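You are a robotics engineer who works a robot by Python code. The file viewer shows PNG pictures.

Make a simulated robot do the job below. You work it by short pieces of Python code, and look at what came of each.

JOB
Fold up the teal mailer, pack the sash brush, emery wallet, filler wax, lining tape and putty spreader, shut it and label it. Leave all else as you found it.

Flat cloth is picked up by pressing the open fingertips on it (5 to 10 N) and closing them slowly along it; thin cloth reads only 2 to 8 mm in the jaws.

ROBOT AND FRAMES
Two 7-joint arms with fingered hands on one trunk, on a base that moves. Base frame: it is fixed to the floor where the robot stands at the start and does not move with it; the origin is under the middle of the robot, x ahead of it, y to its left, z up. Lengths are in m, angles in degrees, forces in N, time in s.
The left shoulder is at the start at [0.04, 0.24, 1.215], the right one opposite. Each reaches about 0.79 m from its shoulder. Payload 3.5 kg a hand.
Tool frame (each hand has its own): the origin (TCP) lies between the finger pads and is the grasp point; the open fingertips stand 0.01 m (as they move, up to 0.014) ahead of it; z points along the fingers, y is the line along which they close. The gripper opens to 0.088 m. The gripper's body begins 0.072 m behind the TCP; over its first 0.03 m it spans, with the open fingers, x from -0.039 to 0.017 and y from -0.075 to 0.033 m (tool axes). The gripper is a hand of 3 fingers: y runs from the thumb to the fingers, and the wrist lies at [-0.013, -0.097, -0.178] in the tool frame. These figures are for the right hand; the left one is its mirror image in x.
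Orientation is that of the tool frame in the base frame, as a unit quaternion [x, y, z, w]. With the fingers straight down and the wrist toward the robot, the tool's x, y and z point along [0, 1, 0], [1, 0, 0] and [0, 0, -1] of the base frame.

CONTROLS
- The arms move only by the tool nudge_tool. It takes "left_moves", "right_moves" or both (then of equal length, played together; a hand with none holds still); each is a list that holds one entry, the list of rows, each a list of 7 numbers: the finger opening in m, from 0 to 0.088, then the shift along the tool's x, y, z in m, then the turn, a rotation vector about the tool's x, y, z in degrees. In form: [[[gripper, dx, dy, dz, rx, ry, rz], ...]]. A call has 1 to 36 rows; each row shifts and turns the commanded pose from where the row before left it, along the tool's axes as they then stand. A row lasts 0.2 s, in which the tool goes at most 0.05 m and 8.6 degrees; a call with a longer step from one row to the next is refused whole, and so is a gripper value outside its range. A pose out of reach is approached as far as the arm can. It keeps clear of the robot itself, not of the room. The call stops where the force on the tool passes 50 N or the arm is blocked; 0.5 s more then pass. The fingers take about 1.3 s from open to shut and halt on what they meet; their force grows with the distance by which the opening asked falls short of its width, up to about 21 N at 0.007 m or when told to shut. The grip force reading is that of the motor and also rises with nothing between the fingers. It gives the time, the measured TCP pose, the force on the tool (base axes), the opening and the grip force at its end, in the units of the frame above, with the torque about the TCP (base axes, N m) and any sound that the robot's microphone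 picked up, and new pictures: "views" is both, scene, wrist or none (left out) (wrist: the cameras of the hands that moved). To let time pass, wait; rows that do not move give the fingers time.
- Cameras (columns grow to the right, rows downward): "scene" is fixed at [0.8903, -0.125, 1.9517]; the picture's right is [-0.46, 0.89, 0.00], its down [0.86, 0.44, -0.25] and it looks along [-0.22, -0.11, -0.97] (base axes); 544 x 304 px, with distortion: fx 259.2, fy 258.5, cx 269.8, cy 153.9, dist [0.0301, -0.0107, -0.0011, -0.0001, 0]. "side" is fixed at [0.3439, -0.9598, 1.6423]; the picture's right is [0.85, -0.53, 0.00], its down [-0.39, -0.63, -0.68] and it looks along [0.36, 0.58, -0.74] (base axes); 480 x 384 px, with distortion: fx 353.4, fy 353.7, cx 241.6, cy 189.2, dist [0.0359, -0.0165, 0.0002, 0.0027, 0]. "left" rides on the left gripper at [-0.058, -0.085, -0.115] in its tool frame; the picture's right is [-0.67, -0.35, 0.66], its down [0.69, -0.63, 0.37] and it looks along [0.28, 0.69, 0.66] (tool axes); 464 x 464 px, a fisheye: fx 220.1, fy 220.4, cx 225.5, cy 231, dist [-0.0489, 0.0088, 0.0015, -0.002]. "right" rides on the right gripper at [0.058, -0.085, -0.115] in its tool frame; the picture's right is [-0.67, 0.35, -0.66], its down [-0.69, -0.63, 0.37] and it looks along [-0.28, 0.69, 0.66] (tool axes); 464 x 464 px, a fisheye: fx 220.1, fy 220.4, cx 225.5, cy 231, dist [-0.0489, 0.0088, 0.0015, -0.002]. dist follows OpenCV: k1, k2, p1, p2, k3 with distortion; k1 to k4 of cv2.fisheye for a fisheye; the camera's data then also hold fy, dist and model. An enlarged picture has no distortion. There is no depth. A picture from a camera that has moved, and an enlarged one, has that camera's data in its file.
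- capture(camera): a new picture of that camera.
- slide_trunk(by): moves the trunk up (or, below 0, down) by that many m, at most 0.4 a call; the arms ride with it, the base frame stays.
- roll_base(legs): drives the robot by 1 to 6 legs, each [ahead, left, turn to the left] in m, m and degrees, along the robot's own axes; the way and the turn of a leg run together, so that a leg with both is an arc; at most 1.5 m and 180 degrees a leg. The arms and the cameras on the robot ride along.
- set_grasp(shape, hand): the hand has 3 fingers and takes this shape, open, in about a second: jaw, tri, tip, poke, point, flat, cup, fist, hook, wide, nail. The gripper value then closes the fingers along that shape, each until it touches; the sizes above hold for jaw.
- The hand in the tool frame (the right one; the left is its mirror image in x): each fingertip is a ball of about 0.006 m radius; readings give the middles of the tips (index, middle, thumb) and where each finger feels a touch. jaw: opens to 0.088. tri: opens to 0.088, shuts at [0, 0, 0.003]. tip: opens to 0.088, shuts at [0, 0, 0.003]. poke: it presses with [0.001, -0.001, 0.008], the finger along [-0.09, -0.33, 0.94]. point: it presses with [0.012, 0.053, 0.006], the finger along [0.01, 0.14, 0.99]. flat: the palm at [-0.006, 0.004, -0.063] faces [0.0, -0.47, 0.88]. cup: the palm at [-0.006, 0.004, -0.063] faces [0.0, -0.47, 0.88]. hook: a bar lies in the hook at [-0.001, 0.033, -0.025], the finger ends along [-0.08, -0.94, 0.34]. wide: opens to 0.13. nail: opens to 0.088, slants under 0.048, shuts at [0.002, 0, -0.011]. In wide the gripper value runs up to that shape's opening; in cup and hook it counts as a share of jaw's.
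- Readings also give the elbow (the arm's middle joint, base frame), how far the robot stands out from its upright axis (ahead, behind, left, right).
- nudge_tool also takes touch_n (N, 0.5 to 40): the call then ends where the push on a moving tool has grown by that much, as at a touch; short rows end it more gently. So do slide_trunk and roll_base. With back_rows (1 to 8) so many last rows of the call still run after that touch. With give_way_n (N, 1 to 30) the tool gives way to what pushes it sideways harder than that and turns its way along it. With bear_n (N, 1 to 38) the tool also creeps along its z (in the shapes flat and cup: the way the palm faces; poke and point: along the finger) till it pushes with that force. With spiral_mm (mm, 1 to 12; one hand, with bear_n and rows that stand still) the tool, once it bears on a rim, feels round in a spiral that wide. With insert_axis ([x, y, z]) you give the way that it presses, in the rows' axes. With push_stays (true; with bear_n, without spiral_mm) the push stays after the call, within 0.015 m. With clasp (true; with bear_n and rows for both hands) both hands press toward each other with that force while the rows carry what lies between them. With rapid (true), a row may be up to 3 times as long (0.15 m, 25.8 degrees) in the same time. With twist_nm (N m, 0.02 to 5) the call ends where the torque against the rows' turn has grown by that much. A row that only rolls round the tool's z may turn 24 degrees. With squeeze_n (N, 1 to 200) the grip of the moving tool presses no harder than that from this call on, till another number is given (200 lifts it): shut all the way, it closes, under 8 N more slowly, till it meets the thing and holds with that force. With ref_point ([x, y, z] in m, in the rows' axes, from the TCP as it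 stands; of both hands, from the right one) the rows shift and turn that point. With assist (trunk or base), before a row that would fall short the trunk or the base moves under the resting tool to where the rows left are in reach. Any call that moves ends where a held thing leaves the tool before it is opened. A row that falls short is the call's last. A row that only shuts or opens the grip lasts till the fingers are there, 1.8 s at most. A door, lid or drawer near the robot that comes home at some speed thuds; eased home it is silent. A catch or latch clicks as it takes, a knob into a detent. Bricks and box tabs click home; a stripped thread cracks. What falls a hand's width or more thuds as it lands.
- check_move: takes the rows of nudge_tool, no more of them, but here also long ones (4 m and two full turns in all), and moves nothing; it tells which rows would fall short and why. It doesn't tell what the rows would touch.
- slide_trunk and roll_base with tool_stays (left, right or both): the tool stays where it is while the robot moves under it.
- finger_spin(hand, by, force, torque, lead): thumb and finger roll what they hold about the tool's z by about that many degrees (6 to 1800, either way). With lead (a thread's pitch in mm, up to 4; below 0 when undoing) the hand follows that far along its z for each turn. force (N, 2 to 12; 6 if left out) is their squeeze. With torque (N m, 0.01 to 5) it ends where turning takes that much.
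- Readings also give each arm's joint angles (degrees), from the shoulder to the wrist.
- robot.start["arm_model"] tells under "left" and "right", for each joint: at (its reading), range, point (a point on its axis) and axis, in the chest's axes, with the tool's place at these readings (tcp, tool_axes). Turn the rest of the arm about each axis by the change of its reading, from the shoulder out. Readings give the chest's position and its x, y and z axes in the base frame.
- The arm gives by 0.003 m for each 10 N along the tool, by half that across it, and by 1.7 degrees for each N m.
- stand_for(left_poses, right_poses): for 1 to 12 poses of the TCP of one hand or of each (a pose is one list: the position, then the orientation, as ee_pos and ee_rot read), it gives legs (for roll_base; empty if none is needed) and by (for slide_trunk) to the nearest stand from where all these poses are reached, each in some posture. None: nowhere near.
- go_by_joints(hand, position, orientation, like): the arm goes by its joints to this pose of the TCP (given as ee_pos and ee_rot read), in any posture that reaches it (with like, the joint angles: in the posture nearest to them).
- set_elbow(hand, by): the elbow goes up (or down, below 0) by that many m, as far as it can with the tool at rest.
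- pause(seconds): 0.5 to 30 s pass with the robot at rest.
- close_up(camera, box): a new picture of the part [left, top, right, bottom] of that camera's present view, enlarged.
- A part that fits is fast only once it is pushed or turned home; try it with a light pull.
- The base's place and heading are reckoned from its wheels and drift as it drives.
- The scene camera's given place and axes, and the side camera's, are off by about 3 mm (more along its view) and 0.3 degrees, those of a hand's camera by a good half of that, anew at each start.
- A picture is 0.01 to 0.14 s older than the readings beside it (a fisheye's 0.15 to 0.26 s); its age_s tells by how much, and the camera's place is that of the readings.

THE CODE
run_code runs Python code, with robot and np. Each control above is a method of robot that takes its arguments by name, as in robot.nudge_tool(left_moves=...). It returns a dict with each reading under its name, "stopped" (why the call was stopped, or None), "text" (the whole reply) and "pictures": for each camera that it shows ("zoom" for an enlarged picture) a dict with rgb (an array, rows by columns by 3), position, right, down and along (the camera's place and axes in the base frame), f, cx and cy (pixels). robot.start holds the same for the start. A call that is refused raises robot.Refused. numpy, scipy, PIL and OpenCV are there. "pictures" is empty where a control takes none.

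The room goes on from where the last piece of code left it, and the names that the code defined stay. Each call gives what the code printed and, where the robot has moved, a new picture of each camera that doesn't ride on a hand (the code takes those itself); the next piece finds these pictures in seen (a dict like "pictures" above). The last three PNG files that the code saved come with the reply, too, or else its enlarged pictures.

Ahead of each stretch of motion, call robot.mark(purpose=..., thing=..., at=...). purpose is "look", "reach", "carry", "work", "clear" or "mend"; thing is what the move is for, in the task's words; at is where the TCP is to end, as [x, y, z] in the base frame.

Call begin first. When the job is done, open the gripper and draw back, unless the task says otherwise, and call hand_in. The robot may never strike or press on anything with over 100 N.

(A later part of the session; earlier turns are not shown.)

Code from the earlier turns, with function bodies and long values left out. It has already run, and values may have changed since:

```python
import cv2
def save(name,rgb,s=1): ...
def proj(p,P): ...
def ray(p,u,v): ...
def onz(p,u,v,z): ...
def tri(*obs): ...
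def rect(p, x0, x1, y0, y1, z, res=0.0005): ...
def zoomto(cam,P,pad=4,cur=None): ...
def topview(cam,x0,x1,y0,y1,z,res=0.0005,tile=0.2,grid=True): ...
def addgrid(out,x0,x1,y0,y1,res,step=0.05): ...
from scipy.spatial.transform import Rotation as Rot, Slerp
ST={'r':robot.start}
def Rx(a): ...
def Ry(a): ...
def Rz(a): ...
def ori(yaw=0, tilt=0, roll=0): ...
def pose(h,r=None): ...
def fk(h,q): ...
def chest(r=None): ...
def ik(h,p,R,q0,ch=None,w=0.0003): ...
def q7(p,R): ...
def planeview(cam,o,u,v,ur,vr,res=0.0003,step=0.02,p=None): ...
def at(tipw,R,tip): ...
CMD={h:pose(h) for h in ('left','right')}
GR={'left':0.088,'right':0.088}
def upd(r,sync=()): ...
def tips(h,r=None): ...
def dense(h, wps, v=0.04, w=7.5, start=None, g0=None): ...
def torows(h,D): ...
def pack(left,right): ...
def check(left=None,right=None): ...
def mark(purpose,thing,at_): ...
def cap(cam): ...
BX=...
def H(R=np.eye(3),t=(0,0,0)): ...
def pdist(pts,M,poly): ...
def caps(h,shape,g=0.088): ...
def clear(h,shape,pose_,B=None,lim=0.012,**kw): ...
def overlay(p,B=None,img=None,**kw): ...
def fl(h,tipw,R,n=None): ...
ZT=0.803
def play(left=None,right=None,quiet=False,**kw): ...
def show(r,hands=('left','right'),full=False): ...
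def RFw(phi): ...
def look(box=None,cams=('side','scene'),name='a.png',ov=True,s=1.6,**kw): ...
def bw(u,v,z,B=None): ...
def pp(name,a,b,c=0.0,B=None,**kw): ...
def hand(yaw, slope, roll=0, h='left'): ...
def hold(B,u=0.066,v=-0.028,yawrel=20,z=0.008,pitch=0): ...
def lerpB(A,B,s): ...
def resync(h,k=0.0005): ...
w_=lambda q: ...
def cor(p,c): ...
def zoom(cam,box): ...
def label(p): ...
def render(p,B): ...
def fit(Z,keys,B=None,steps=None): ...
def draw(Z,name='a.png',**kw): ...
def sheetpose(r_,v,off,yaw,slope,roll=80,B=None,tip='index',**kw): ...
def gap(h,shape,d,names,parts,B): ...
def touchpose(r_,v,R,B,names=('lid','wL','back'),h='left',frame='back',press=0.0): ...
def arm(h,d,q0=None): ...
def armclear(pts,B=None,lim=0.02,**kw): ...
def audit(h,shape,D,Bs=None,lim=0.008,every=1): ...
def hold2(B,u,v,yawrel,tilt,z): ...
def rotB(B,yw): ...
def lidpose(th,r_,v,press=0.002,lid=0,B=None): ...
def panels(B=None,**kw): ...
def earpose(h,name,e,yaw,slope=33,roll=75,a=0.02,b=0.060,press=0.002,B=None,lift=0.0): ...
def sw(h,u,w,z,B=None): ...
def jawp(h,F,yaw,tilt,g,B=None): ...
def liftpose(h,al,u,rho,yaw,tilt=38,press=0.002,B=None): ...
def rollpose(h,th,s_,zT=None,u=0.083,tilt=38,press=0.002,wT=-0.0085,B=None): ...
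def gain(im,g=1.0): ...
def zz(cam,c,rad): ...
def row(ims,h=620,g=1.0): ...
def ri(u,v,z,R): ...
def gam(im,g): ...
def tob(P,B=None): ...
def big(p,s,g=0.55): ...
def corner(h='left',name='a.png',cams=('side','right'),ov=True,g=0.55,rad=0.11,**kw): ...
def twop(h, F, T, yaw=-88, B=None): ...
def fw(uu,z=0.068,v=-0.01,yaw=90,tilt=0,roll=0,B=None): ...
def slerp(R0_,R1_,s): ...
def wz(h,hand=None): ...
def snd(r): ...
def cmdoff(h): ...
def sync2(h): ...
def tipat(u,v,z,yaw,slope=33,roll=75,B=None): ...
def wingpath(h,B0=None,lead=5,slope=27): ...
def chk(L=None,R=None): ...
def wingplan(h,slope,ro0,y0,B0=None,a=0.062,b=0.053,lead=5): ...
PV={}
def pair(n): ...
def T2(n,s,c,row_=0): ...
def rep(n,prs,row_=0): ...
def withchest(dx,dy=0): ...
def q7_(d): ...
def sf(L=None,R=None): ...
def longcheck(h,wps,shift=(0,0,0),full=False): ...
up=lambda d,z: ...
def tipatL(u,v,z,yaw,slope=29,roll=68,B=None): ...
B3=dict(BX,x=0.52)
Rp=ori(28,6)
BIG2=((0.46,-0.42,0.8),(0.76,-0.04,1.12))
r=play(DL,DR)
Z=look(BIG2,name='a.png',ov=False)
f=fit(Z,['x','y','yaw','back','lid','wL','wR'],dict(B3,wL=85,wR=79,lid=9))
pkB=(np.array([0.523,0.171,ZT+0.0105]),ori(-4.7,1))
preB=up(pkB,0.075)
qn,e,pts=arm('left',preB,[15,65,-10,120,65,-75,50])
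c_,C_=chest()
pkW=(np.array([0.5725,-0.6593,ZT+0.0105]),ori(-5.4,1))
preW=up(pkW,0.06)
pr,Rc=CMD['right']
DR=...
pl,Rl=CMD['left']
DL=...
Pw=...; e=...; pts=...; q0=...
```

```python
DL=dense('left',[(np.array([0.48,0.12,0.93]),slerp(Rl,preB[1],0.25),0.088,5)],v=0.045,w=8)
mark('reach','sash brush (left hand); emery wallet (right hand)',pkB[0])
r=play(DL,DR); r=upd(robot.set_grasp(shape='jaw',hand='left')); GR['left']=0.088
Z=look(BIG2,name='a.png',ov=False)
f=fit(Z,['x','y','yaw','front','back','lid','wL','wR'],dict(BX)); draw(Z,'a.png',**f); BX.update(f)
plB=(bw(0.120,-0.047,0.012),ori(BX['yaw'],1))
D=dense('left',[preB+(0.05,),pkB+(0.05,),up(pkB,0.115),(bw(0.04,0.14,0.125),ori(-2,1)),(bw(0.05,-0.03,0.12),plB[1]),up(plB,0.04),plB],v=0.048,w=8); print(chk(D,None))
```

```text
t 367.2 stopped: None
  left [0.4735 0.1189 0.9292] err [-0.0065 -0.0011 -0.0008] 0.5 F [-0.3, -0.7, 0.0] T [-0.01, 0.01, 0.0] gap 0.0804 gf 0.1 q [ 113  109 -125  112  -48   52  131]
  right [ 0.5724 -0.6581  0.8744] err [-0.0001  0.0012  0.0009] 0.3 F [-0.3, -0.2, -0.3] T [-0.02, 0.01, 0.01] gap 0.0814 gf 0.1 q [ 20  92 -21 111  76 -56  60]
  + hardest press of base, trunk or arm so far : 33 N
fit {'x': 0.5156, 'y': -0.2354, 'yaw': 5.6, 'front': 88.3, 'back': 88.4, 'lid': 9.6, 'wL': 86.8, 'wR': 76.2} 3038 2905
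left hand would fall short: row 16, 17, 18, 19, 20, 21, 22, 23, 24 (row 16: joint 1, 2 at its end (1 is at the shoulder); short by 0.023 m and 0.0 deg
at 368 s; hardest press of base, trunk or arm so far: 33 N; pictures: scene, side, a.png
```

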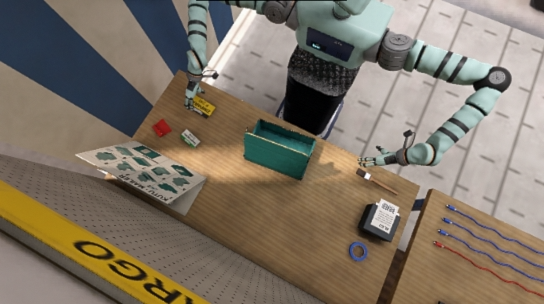

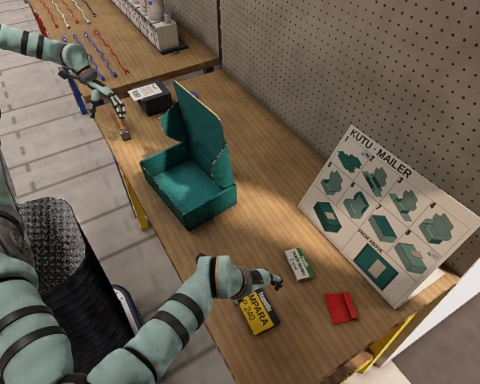

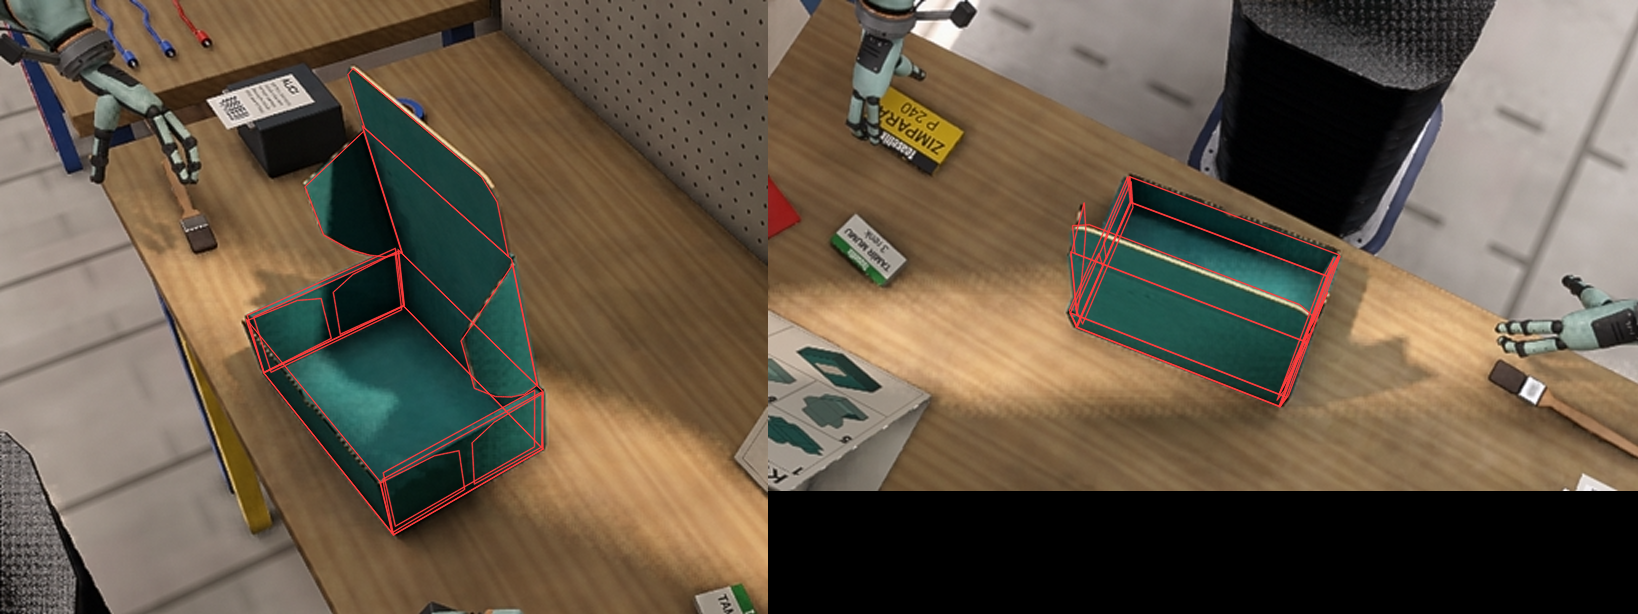

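```python
q0=np.array(ST['r']['left_joint angles']); c_,C_=chest()
print([clear('left','jaw',(C_@fk('left',q0+(qn-q0)*s)[0]+c_,C_@fk('left',q0+(qn-q0)*s)[1],0.088),lim=0.04) for s in np.linspace(0,1,11)])
r=robot.go_by_joints(hand='left',position=list(map(float,preB[0])),orientation=list(map(float,Rot.from_matrix(preB[1]).as_quat())),like=list(map(float,qn)))
upd(r); CMD['left']=preB; show(r,('left',)); print(cmdoff('left'))
D=dense('left',[pkB+(0.05,),up(pkB,0.115),(bw(0.04,0.14,0.125),ori(-2,1)),(bw(0.05,-0.03,0.12),plB[1]),up(plB,0.04),plB],v=0.048,w=8); print(chk(D,None))
A=big(zz('left',(0.523,0.19,0.808),0.06),1.4,0.8); Bq=big(zz('right',(0.5725,-0.659,0.808),0.075),1.4,0.8)
def dots(p,P,col=(255,0,0)):
    im=np.ascontiguousarray(p['rgb']).copy()
    for uv in proj(p,np.array(P)): cv2.circle(im,(int(round(uv[0])),int(round(uv[1]))),3,col,1,cv2.LINE_AA)
    return im
save('a.png',np.hstack([dots(A,[(0.5085,0.1601,0.813),(0.5361,0.1581,0.813),(0.5102,0.1821,0.813),(0.5374,0.1799,0.813),(0.5085,0.1601,0.803),(0.5102,0.1821,0.803)]),dots(Bq,list(Pw[:3])+[(0.5327,-0.7153,0.8097)])]))
```

```text
[[], [], [], [], [], [], [], [], [], [], []]
t 371.2 stopped: None
  left [0.5214 0.1713 0.8881] err [-0.0016  0.0003 -0.0004] 0.3 F [1.1, -0.1, -0.2] T [0.03, 0.02, -0.02] gap 0.0879 gf 0.1 q [  2  76   8 122  82 -74  48]
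  + hardest press of base, trunk or arm so far : 33 N
[ 0.0013 -0.0003  0.0007]
every row is in reach
Traceback (most recent call last):
  File "code151", line 11, in <module>
    save('a.png',np.hstack([dots(A,[(0.5085,0.1601,0.813),(0.5361,0.1581,0.813),(0.5102,0.1821,0.813),(0.5374,0.1799,0.813),(0.5085,0.1601,0.803),(0.5102,0.1821,0.803)]),dots(Bq,list(Pw[:3])+[(0.5327,-0.7153,0.8097)])]))
                                                                                                                                                                          ~~~~^^^^^^^^^^^^^^^^^^^^^^^^^^^^^^^^^^^^^^^^^^^
  File "code151", line 9, in dots
    for uv in proj(p,np.array(P)): cv2.circle(im,(int(round(uv[0])),int(round(uv[1]))),3,col,1,cv2.LINE_AA)
                     ~~~~~~~~^^^
ValueError: setting an array element with a sequence. The requested array has an inhomogeneous shape after 1 dimensions. The detected shape was (4,) + inhomogeneous part.
at 371 s; hardest press of base, trunk or arm so far: 33 N; pictures: scene, side, 684_zoom.png, 686_zoom.png
```

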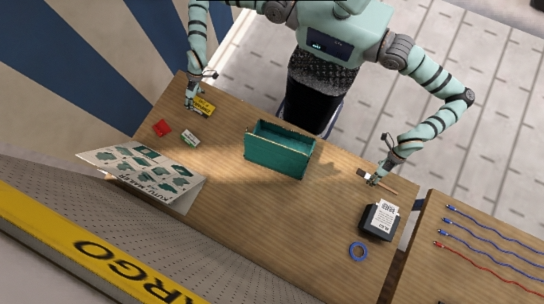

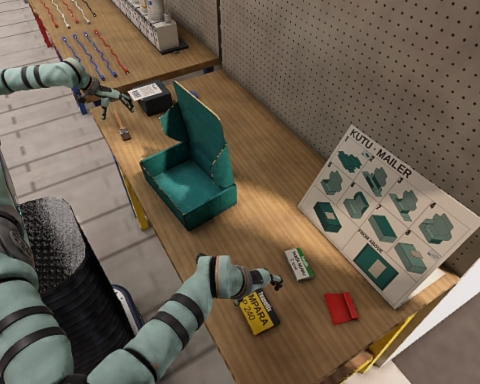

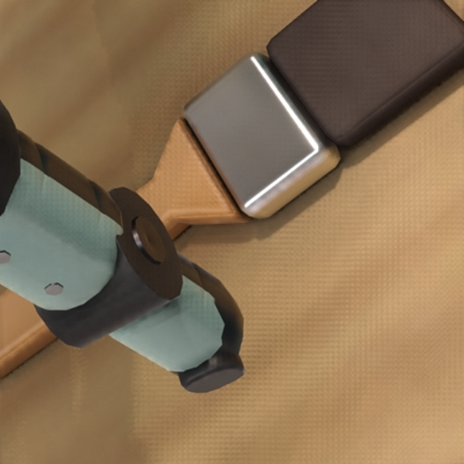

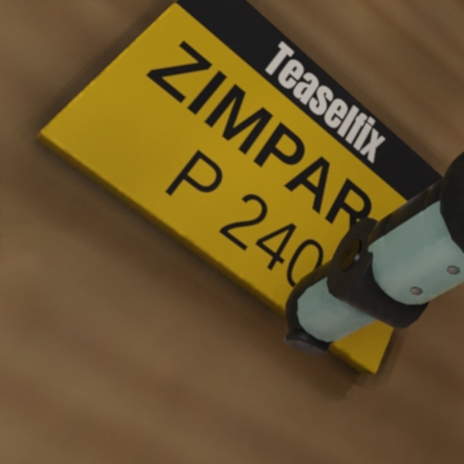

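```python
s=1.4
for px in [(38,134),(375,372),(176,2)]: print('wallet',onz(Bq,px[0]*s,px[1]*s,0.8098).round(4))
for px in [(183,110),(256,52),(330,143),(243,208)]:
    print('ferrule',[onz(A,px[0]*s,px[1]*s,z).round(4) for z in (0.811,0.814)])
print('bottom',onz(A,256*s,219*s,0.805),onz(A,341*s,160*s,0.805))
b=PV['brush'][1]
for ph_,pc in [((183,110),(966,226)),((256,52),(916,198)),((330,143),(947,139)),((243,208),(997,168))]:
    print(tri((A,ph_[0]*s,ph_[1]*s),(b,pc[0]-624,pc[1])))
print(tips('left'),tips('right'))
```

```text
wallet [ 0.5409 -0.5946  0.8098]
wallet [ 0.5302 -0.7154  0.8098]
wallet [ 0.5942 -0.6     0.8098]
ferrule [array([0.5378, 0.1803, 0.811 ]), array([0.5362, 0.1794, 0.814 ])]
ferrule [array([0.5353, 0.1573, 0.811 ]), array([0.5336, 0.1567, 0.814 ])]
ferrule [array([0.5084, 0.1581, 0.811 ]), array([0.5072, 0.1575, 0.814 ])]
ferrule [array([0.5109, 0.1826, 0.811 ]), array([0.5097, 0.1816, 0.814 ])]
bottom [0.5096 0.1835 0.805 ] [0.5066 0.1599 0.805 ]
(array([0.5372, 0.18  , 0.8122]), [0.0001, 0.0001])
(array([0.5354, 0.158 , 0.8109]), [0.0007, 0.0007])
(array([0.5082, 0.1591, 0.8121]), [0.0012, 0.0012])
(array([0.5102, 0.1821, 0.8128]), [0.0001, 0.0001])
[[0.5713 0.1607 0.8861]
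 [0.572  0.1762 0.8859]
 [0.4708 0.1751 0.886 ]] [[ 0.6212 -0.6575  0.8723]
 [ 0.6197 -0.6714  0.8726]
 [ 0.5237 -0.6536  0.8723]]
at 371 s; hardest press of base, trunk or arm so far: 33 N; pictures: none, as the robot has not moved
```

```python
def grab(h,pk,g,sq=10,bear=3,lead=None):
    D=dense(h,(lead or [])+[(pk[0]+np.array([0,0,0.02]),pk[1],g),(pk[0]+np.array([0,0,0.005]),pk[1],g),(pk[0],pk[1],g)],v=0.035)
    kw={h:D}; r=play(quiet=True,**kw)
    if r['stopped']: show(r,(h,)); return r
    kw={h:[(pk[0],pk[1],g)]*3+[(pk[0],pk[1],0.0)]*2}; r=play(bear_n=bear,squeeze_n=sq,**kw); sync2(h); print(tips(h).round(4)); return r
pkB=(np.array([0.5232,0.169,0.8135]),ori(-4.7,1.5))
mark('reach','sash brush',pkB[0])
r=grab('left',pkB,0.046,sq=12)
A=big(zz('left',(0.523,0.175,0.808),0.04),1.3,0.8); Bq=big(zz('side',(0.523,0.19,0.81),0.06),1.57,0.8); save('a.png',row([A['rgb'],Bq['rgb']],h=600))
```

```text
t 375.1 stopped: None
  left [0.5228 0.1681 0.8112] err [-0.0004 -0.0009 -0.0023] 0.1 F [-0.3, -0.2, 3.6] T [0.01, 0.07, -0.02] gap 0.025 gf 12.2 q [  2  66   0 118  68 -68  43]
  + left_mean force : [-0.35, -0.03, 1.32]
  + left_touch : [[-0.0048, 0.0141, 0.0031], [0.0099, 0.0139, 0.0038], [0.0001, -0.0182, 0.0049]]
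  + right_mean force : [-0.03, 0.08, -0.05]
  + hardest press of base, trunk or arm so far : 33 N
[[0.5391 0.1622 0.8082]
 [0.5417 0.1761 0.8086]
 [0.5023 0.17   0.8095]]
at 375 s; hardest press of base, trunk or arm so far: 33 N; pictures: scene, side, a.png
```

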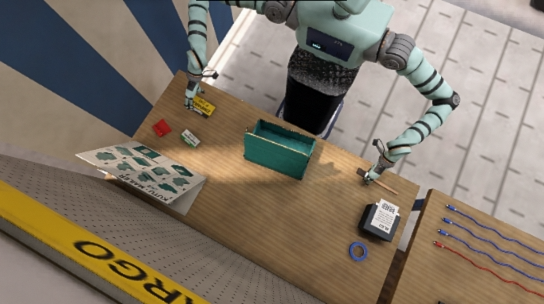

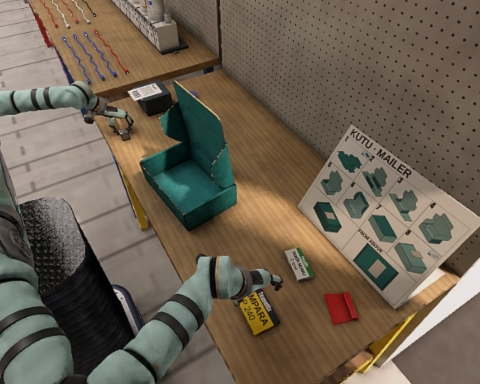

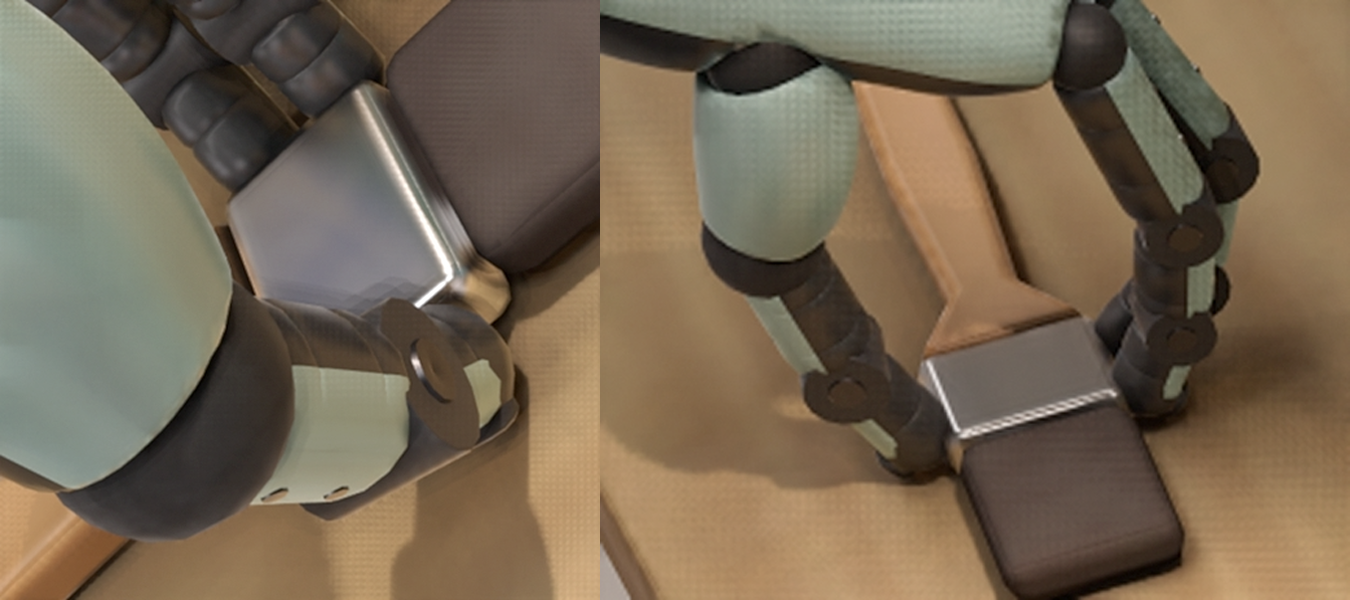

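```python
GR['left']=0.0
Rb=ori(BX['yaw'],1.5); plB=(bw(0.119,-0.0485,0.0097),Rb)
pm,Rm=pose('left')
D1=dense('left',[(pm+np.array([0,0,0.012]),None,0.0,2),(pm+np.array([0,-0.02,0.07]),None,0.0),(np.array([0.525,0.07,0.92]),ori(-2,1.5),0.0),(bw(0.04,0.10,0.122),ori(3,1.5),0.0),(bw(0.055,-0.0485,0.118),Rb,0.0)],v=0.04)
D2=dense('left',[(bw(0.095,-0.0485,0.06),Rb,0.0),(bw(0.119,-0.0485,0.02),Rb,0.0)],start=D1[-1][:2],v=0.03)
def itemclear(d,pts,lim=0.012):
    Pw_=np.array(pts)@d[1].T+d[0]; return ['%s %.0f'%(k,1000*pdist(Pw_,M,poly).min()) for k,(M,poly) in panels().items() if pdist(Pw_,M,poly).min()<lim]
bpts=[(x,y,0.004) for x in np.linspace(-0.05,0.146,15) for y in (-0.012,0.012)]
audit('left','jaw',[(d[0],d[1],0.03) for d in D1[4:]+D2+[plB+(0,)]],lim=0.01,every=2); print([itemclear(d,bpts) for d in D1+D2]); print(chk(D1+D2,None))
```

```text
0 [] [] [ 12  75  -1 128  77 -81  62] 0.0 elb [0.19 0.3  1.03]
2 [] [] [ 27  74 -12 134  80 -94  79] 0.0 elb [0.24 0.29 1.03]
4 [] [] [  43   65  -27  135   81 -111   98] 0.0 elb [0.3  0.26 1.01]
6 [] [] [  56   54  -39  133   84 -125  115] 0.0 elb [0.36 0.21 1.01]
8 [] [] [  66   43  -49  127   87 -135  129] 0.0 elb [0.41 0.15 1.01]
10 [] [] [  74   30  -55  115   87 -138  135] 0.0 elb [0.44 0.07 1.02]
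12 [] [] [  80   17  -58   99   82 -136  135] 0.0 elb [0.45 0.   1.02]
14 [] [] [  77   17  -60   93   71 -123  125] 0.0 elb [0.44 0.   1.01]
16 [] [] [  76   17  -63   85   63 -111  117] 0.0 elb [0.44 0.   1.  ]
18 ['index-floor 2', 'index-TABLE 3', 'middle-floor 1', 'middle-back 5', 'middle-TABLE 2', 'thumb-floor 1', 'thumb-TABLE 3'] [] [  75   16  -65   80   58 -103  113] 0.0 elb [ 0.43 -0.    0.99]
[[], [], [], [], [], [], [], [], [], [], [], [], [], [], [], [], [], [], [], [], [], []]
every row is in reach
at 375 s; hardest press of base, trunk or arm so far: 33 N; pictures: scene, side
```

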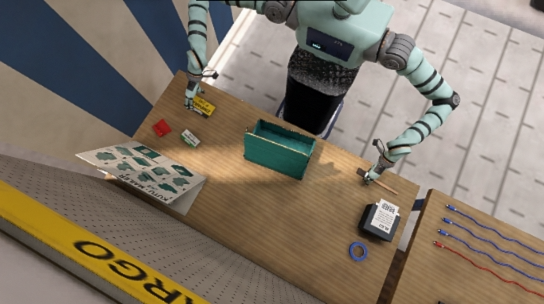

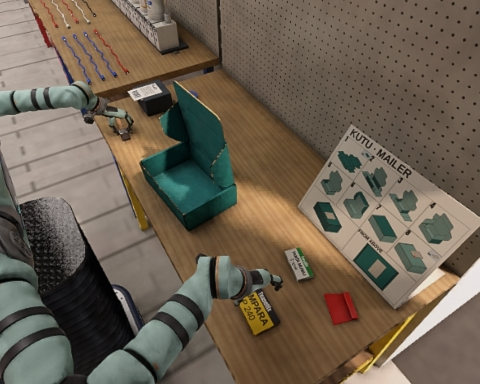

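```python
mark('carry','sash brush',plB[0])
r=play(D1[:7]); p,R=pose('left')
P=np.array([(-0.049,0,0.003),(0.146,0,0.003)])@R.T+p
A=big(zz('side',P.mean(0),0.12),1.5,0.9); Bq=big(zz('scene',P.mean(0),0.12),1.9,0.9); save('a.png',np.hstack([dots(A,P)[:570],dots(Bq,P)[:570]]))
```

```text
t 377.0 stopped: None
  left [0.5242 0.0715 0.9206] err [-0.0008  0.0015  0.0006] 0.3 F [0.3, 0.0, 0.1] T [-0.06, 0.03, 0.02] gap 0.0247 gf 12.3 q [ 27  75 -12 134  80 -93  80]
  + left_touch : [[-0.0041, 0.0143, 0.0032], [0.01, 0.014, 0.0025], [0.0004, -0.017, 0.0031]]
  + hardest press of base, trunk or arm so far : 33 N
at 377 s; hardest press of base, trunk or arm so far: 33 N; pictures: scene, side, a.png
```

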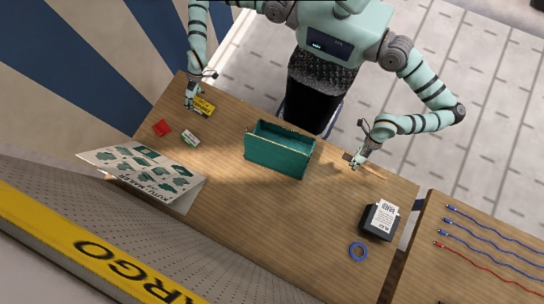

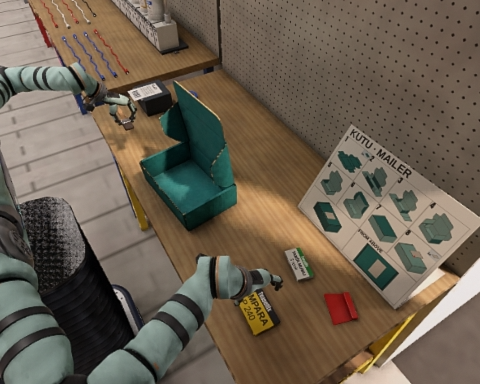

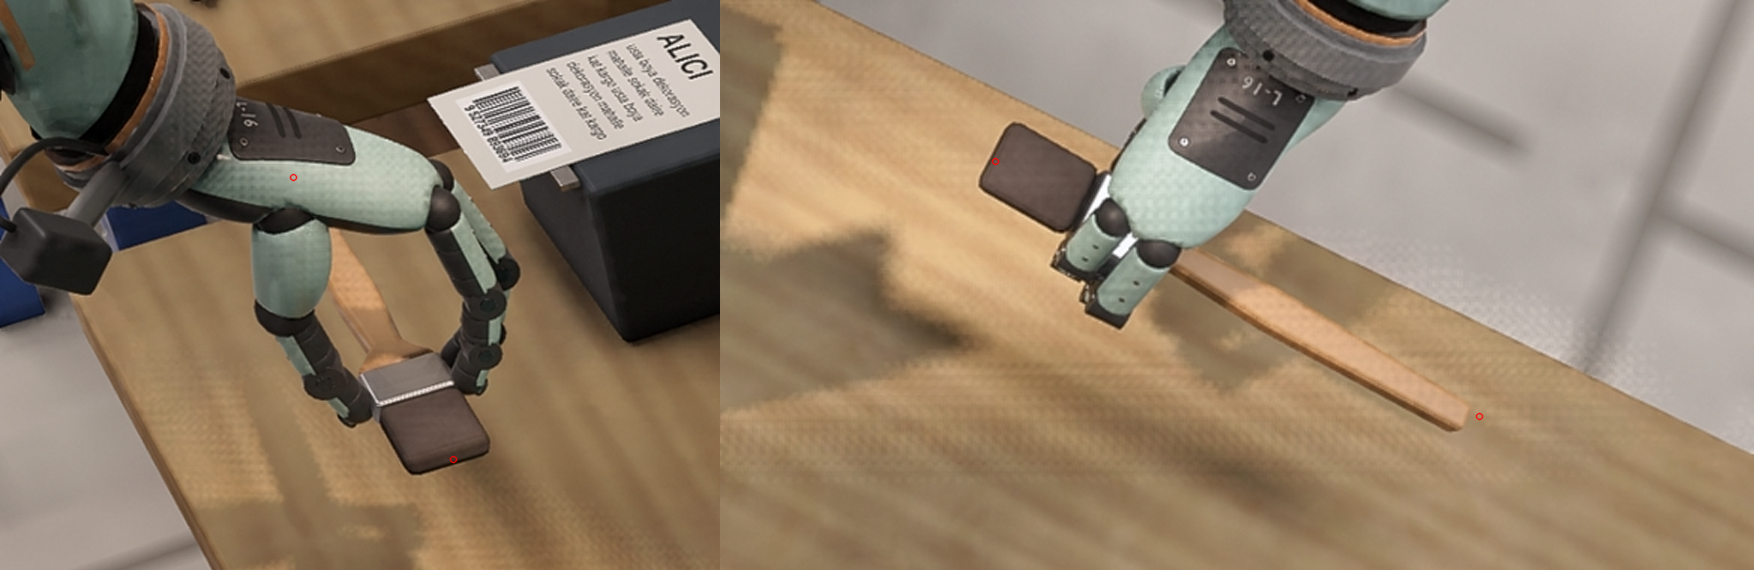

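```python
r=play(D1[7:]+D2,quiet=True); print(r['stopped'])
r=play(dense('left',[(plB[0]-np.array([0,0,0.003]),Rb,0.0,3)]),touch_n=2); print(tob(pose('left')[0]))
INB=((0.5,-0.38,0.8),(0.7,-0.09,0.9))
Z=look(INB,name='a.png',cams=('side','left'),ov=False)
```

```text
None
t 382.6 stopped: stopped in row 3 (left hand): the force on the tool changed by as much as was asked; the commanded pose now lies on the row's line, as far along as the tool got
  left [ 0.6392 -0.2712  0.8141] err [0.0004 0.0009 0.0029] 0.2 F [-0.5, 0.2, -0.2] T [0.0, -0.02, -0.01] gap 0.025 gf 11.2 q [  74   16  -64   82   58 -104  113]
  + left_touch : [[-0.0047, 0.014, 0.0034], [0.0096, 0.0136, 0.0014], [-0.0001, -0.0169, 0.0026]]
  + hardest press of base, trunk or arm so far : 33 N
[ 0.1195 -0.0477  0.0096]
at 383 s; hardest press of base, trunk or arm so far: 33 N; pictures: scene, side, a.png
```

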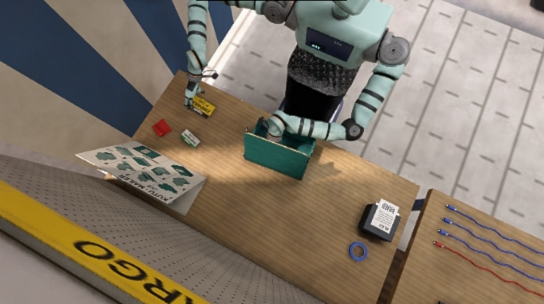

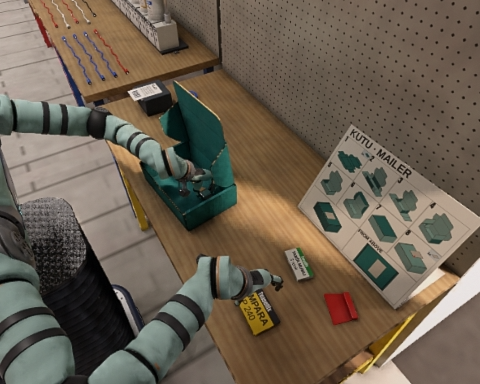

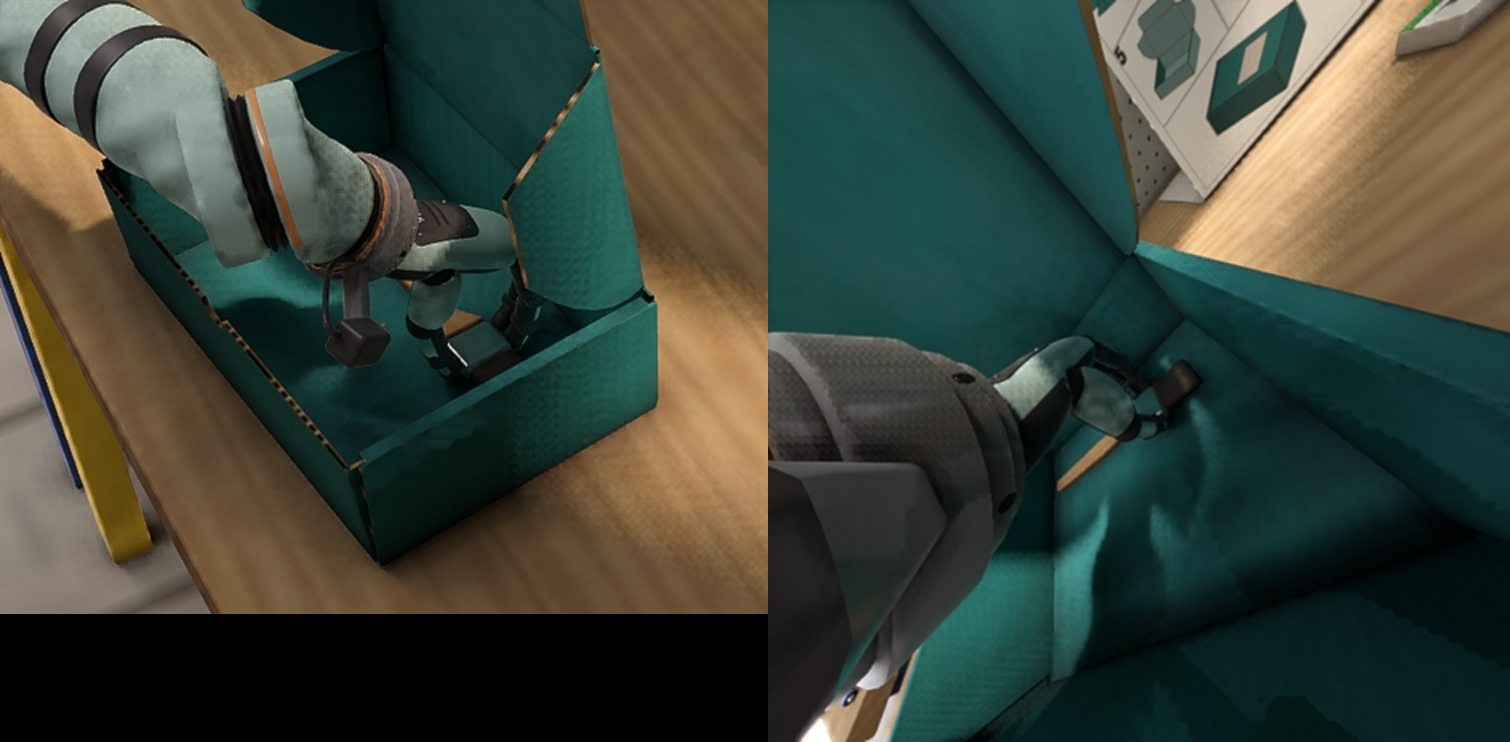

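```python
sync2('left'); p,R=CMD['left']
DL=dense('left',[(p,R,0.038,2),(p+np.array([0,0,0.018]),R,0.038,1),(bw(0.09,-0.04,0.07),R,0.038),(bw(0.05,0.0,0.125),ori(0,2),0.045),(bw(0.035,0.15,0.145),ori(-5,2),0.06),(np.array([0.56,0.12,0.96]),ori(0,2),0.088)],v=0.045)
print([clear('left','jaw',d,lim=0.004) for d in DL[2:]])
pkW=(np.array([0.5712,-0.659,0.8125]),ori(-5.3,1))
DR=dense('right',[(CMD['right'][0],None,0.088,6),(pkW[0]+np.array([0,0,0.02]),pkW[1],0.088,3),(pkW[0]+np.array([0,0,0.005]),pkW[1],0.088),(pkW[0],pkW[1],0.088)])
mark('clear','sash brush',DL[-1][0])
r=play(DL[:6],quiet=True); print(r['stopped'])
mark('reach','emery wallet',pkW[0])
r=play(DL[6:],DR[6:]); print(tips('right').round(4))
A=big(zz('right',(0.5712,-0.659,0.808),0.065),1.3,0.8); Bq=big(zz('side',(0.5712,-0.659,0.81),0.08),1.57,0.8); save('a.png',row([A['rgb'],Bq['rgb']],h=600))
```

```text
[[], [], [], [], [], [], [], [], [], [], [], [], [], []]
None
t 387.6 stopped: None
  left [0.5626 0.1194 0.9608] err [ 0.0026 -0.0006  0.0008] 0.5 F [0.4, -0.7, 0.7] T [0.0, -0.03, 0.04] gap 0.0869 gf 0.1 q [ 28  75  -3 123  89 -95  69]
  right [ 0.5695 -0.6584  0.8139] err [-0.0017  0.0006  0.0014] 0.3 F [-0.4, -0.6, -0.1] T [-0.03, -0.01, 0.03] gap 0.0862 gf 0.1 q [ 17  83 -23 108  66 -54  60]
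  + hardest press of base, trunk or arm so far : 33 N
[[ 0.6189 -0.6583  0.8125]
 [ 0.6186 -0.6724  0.8114]
 [ 0.5201 -0.6535  0.812 ]]
at 388 s; hardest press of base, trunk or arm so far: 33 N; pictures: scene, side, a.png
```

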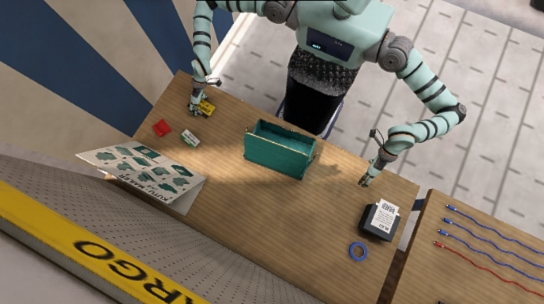

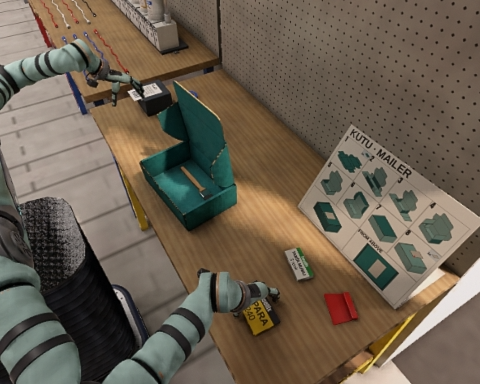

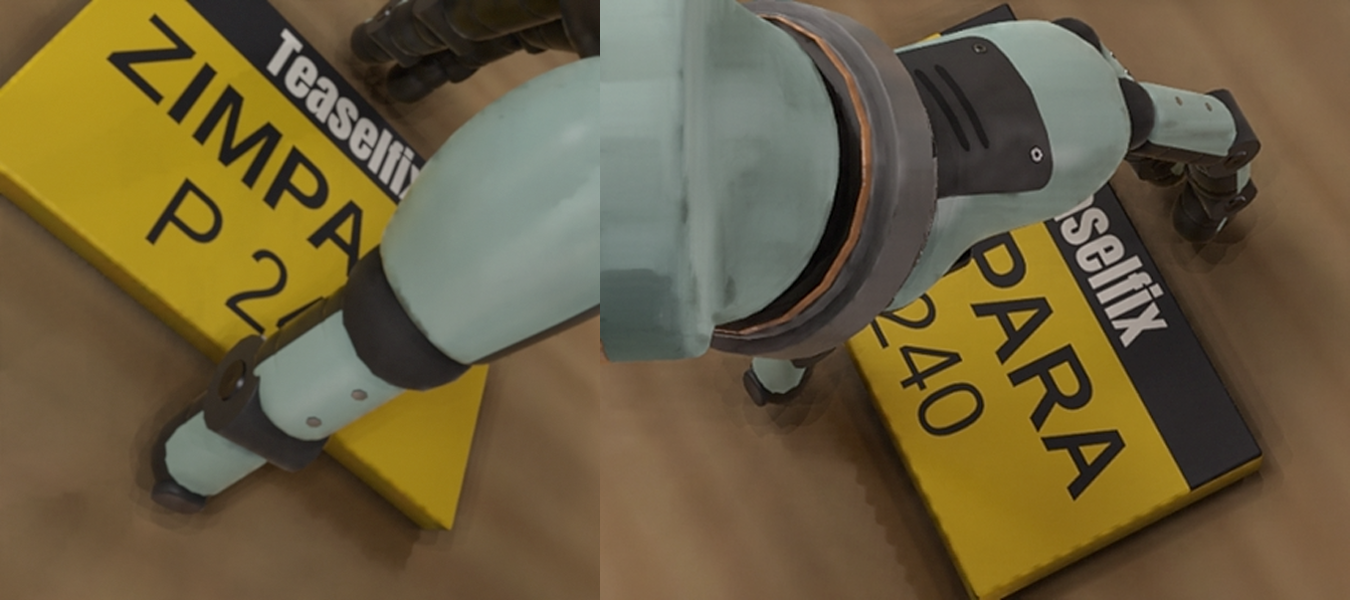

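```python
c0=(pkW[0],pkW[1])
r=play(None,[c0+(0.088,)]*4+[c0+(0.0,)]*2,bear_n=3,squeeze_n=10); sync2('right'); print(tips('right').round(4))
A=big(zz('right',(0.5712,-0.659,0.808),0.055),1.3,0.8); Bq=big(zz('side',(0.5712,-0.659,0.81),0.07),1.57,0.8); save('a.png',row([A['rgb'],Bq['rgb']],h=600))
Z=look(((0.5,-0.38,0.8),(0.72,-0.09,0.9)),name='b.png',cams=('side',),ov=True,s=2)
```

```text
t 389.9 stopped: None
  right [ 0.5709 -0.6576  0.8091] err [-0.0003  0.0014 -0.0034] 0.2 F [1.0, -0.6, 2.0] T [-0.03, -0.1, 0.04] gap 0.0674 gf 5.7 q [ 17  82 -23 108  65 -54  60]
  + left_mean force : [0.12, -0.02, -0.06]
  + right_mean force : [0.45, -0.19, 1.1]
  + right_touch : [None, [-0.0087, 0.0357, 0.0077], [0.0, -0.0406, 0.0049]]
  + hardest press of base, trunk or arm so far : 33 N
[[ 0.6092 -0.6561  0.8057]
 [ 0.6068 -0.6706  0.8071]
 [ 0.5273 -0.6533  0.8067]]
at 390 s; hardest press of base, trunk or arm so far: 33 N; pictures: scene, side, a.png, b.png
```

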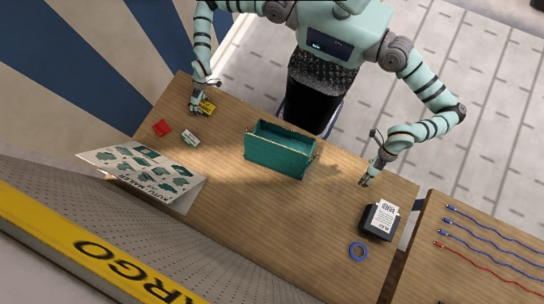

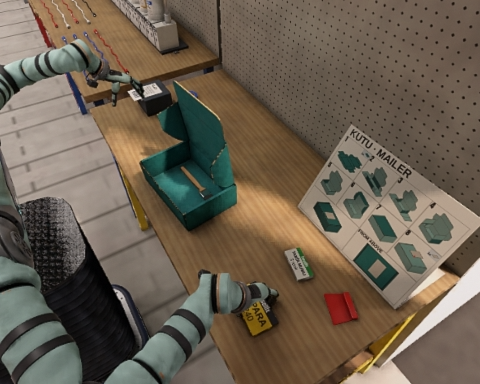

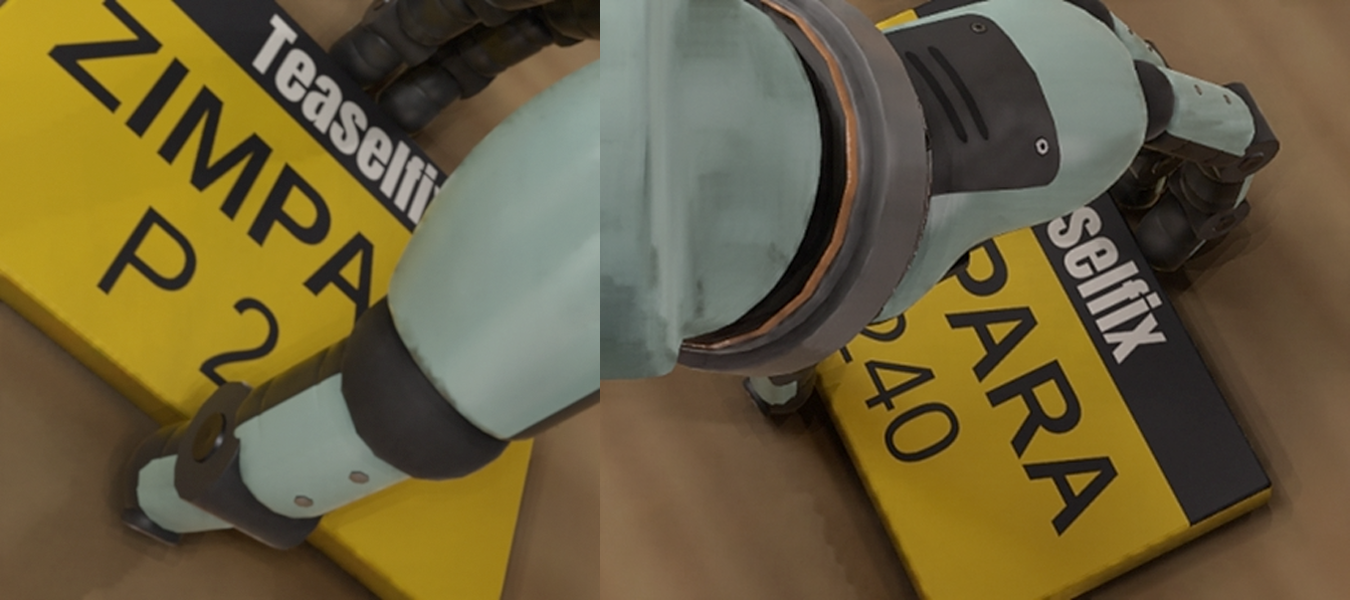

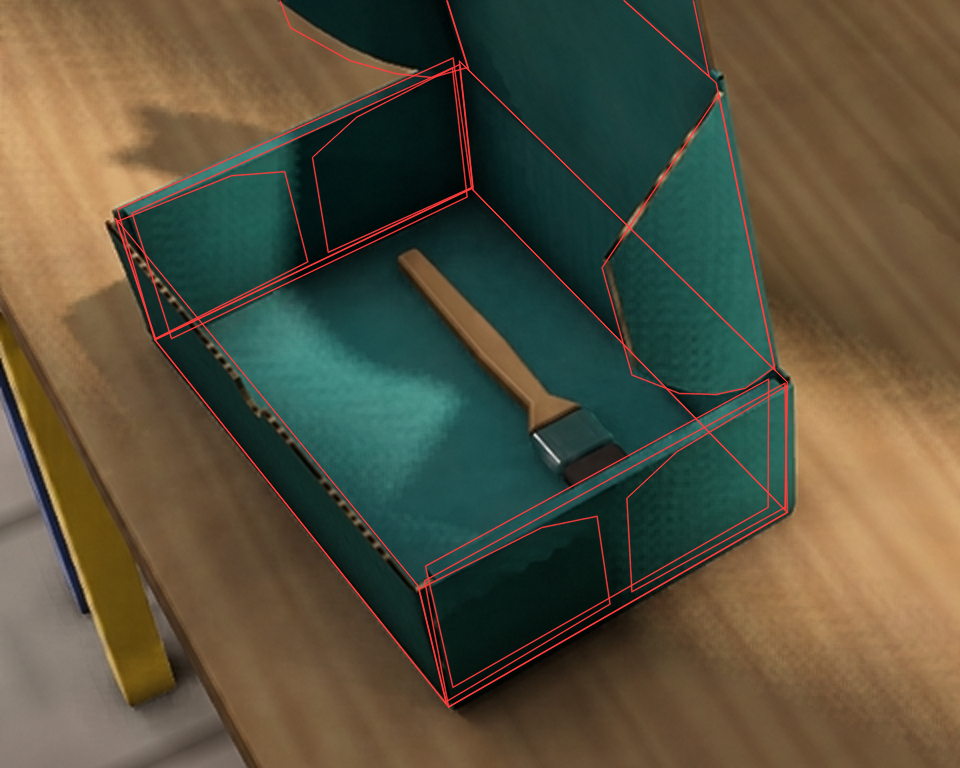

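```python
GR['right']=0.0
Rb=ori(BX['yaw'],1); plW=(bw(0.063,0.043,0.0078),Rb)
pm,Rm=pose('right')
D1=dense('right',[(pm+np.array([0,0,0.012]),None,0.0,3),(pm+np.array([-0.005,0.03,0.07]),None,0.0),(np.array([0.55,-0.52,0.925]),ori(0,1),0.0),(bw(0.01,-0.19,0.122),Rb,0.0),(bw(0.014,-0.07,0.122),Rb,0.0),(bw(0.058,0.04,0.112),Rb,0.0)],v=0.04)
D2=dense('right',[(bw(0.063,0.043,0.07),Rb,0.0),(bw(0.063,0.043,0.017),Rb,0.0)],start=D1[-1][:2],v=0.03)
wpts=[(x,y-0.002,0.006) for x in np.linspace(-0.06,0.06,7) for y in (-0.035,0,0.035)]
audit('right','jaw',[(d[0],d[1],0.07) for d in D1[6:]+D2]+[plW+(0.078,)],lim=0.012); print([itemclear(d,wpts) for d in D1+D2]); print(chk(None,D1+D2))
```

```text
0 [] [] [ 32  87 -24 126  76 -76  78] 0.0 elb [ 0.24 -0.75  1.1 ]
1 [] [] [ 39  84 -27 130  79 -84  83] 0.0 elb [ 0.26 -0.75  1.09]
2 [] [] [ 44  79 -31 132  79 -91  88] 0.0 elb [ 0.28 -0.74  1.08]
3 [] [] [ 49  74 -34 133  80 -96  92] 0.0 elb [ 0.31 -0.72  1.06]
4 [] [] [  54   68  -38  133   80 -102   96] 0.0 elb [ 0.33 -0.7   1.05]
5 [] [] [  58   63  -43  133   81 -108  103] 0.0 elb [ 0.36 -0.68  1.05]
6 [] [] [  63   58  -47  133   82 -113  109] 0.0 elb [ 0.38 -0.66  1.04]
7 [] [] [  67   52  -51  131   83 -118  115] 0.0 elb [ 0.4  -0.63  1.04]
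8 [] [] [  70   47  -54  129   84 -122  120] 0.0 elb [ 0.42 -0.61  1.04]
9 [] [] [  74   40  -57  123   83 -123  122] 0.0 elb [ 0.43 -0.57  1.04]
10 [] [] [  76   33  -59  115   81 -123  122] 0.0 elb [ 0.45 -0.53  1.03]
11 [] [] [  79   26  -60  107   79 -122  121] 0.0 elb [ 0.45 -0.49  1.03]
12 [] [] [  77   26  -61  106   74 -119  119] 0.0 elb [ 0.45 -0.49  1.02]
13 [] [] [  75   25  -63  104   70 -115  117] 0.0 elb [ 0.44 -0.49  1.01]
14 [] [] [  73   24  -65  103   65 -111  116] 0.0 elb [ 0.44 -0.49  1.  ]
15 ['index-floor 9', 'index-TABLE 11', 'middle-floor 8', 'middle-TABLE 10', 'thumb-floor 8', 'thumb-TABLE 10'] [] [  71   24  -67  101   61 -107  114] 0.0 elb [ 0.43 -0.49  0.99]
16 ['flange-front 11', 'index-floor 0', 'index-TABLE 2', 'middle-floor -1', 'middle-TABLE 1', 'thumb-floor -1', 'thumb-front 11', 'thumb-TABLE 1'] [] [  70   24  -68  100   59 -106  114] 0.0 elb [ 0.43 -0.49  0.98]
[[], [], [], [], [], [], [], [], [], [], [], [], [], [], [], [], [], [], [], [], [], ['floor 11']]
every row is in reach
at 390 s; hardest press of base, trunk or arm so far: 33 N; pictures: scene, side
```

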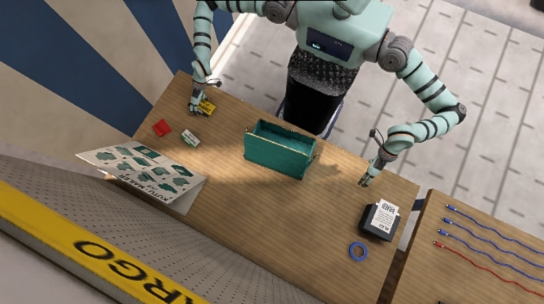

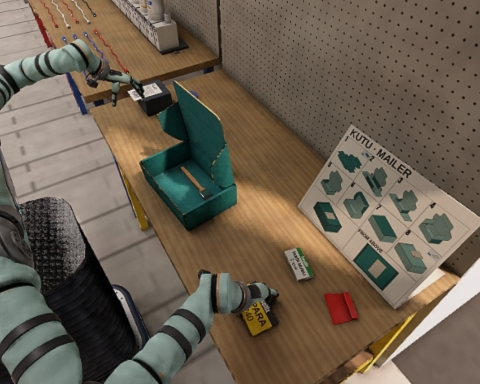

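```python
mark('carry','emery wallet',plW[0])
r=play(None,D1[:3])
A=big(zz('right',pose('right')[0],0.055),1.3,0.8); Bq=big(zz('side',pose('right')[0],0.07),1.57,0.8); save('a.png',row([A['rgb'],Bq['rgb']],h=600))
```

```text
t 391.0 stopped: None
  right [ 0.5709 -0.6596  0.8192] err [ 0.     -0.002  -0.0019] 0.4 F [-0.4, -0.5, -0.1] T [-0.03, -0.01, 0.0] gap 0.0642 gf 9.8 q [ 18  84 -23 108  67 -54  60]
  + right_touch : [[0.0043, 0.0318, 0.0033], [-0.0094, 0.0319, 0.0027], [0.0, -0.0374, 0.0009]]
  + hardest press of base, trunk or arm so far : 33 N
at 391 s; hardest press of base, trunk or arm so far: 33 N; pictures: scene, side, a.png
```

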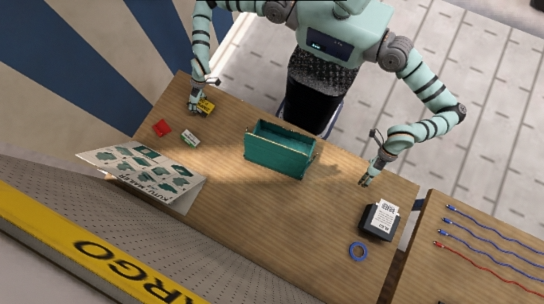

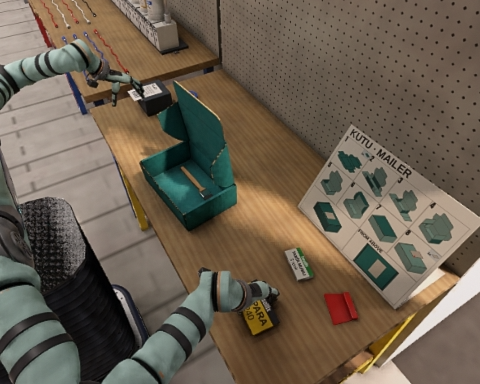

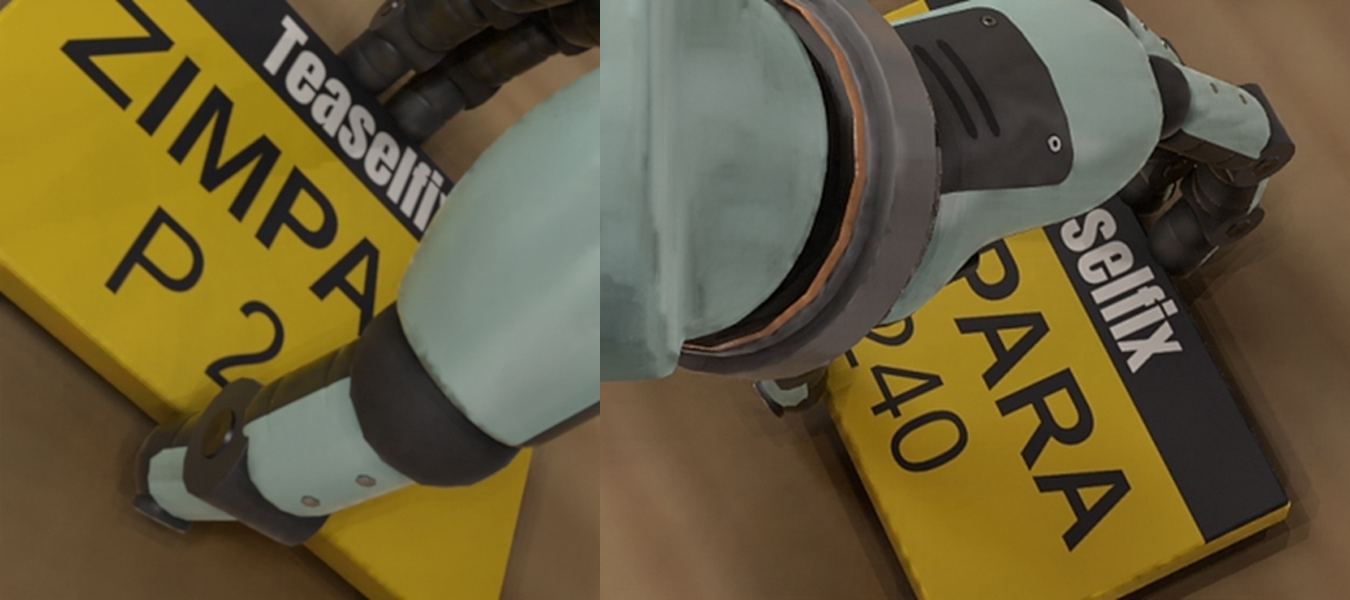

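```python
plW=(bw(0.062,0.043,0.0078),Rb)
D2=dense('right',[(bw(0.062,0.043,0.07),Rb,0.0),(bw(0.062,0.043,0.017),Rb,0.0)],start=D1[-1][:2],v=0.03)
r=play(None,D1[3:]+D2,quiet=True); print(r['stopped'],r['right_finger_gap'],r['right_wrist_force'])
if not r['stopped']:
    r=play(None,dense('right',[(plW[0]-np.array([0,0,0.003]),Rb,0.0,3)]),touch_n=2); print(tob(pose('right')[0]))
Z=look(INB,name='a.png',cams=('side','right'),ov=False)
```

```text
None 0.064 [-0.4, -0.1, -0.3]
t 397.3 stopped: stopped in row 3 (right hand): the force on the tool changed by as much as was asked; the commanded pose now lies on the row's line, as far along as the tool got
  right [ 0.5739 -0.1847  0.813 ] err [0.0008 0.0019 0.0037] 0.4 F [-0.6, -0.9, -0.2] T [0.0, 0.02, 0.02] gap 0.0639 gf 9.9 q [  69   23  -67  100   60 -107  113]
  + right_touch : [[0.0051, 0.0328, 0.0029], [-0.0099, 0.0323, 0.0032], [-0.0003, -0.0378, 0.0029]]
  + hardest press of base, trunk or arm so far : 33 N
[0.063  0.0448 0.0085]
at 397 s; hardest press of base, trunk or arm so far: 33 N; pictures: scene, side, a.png
```

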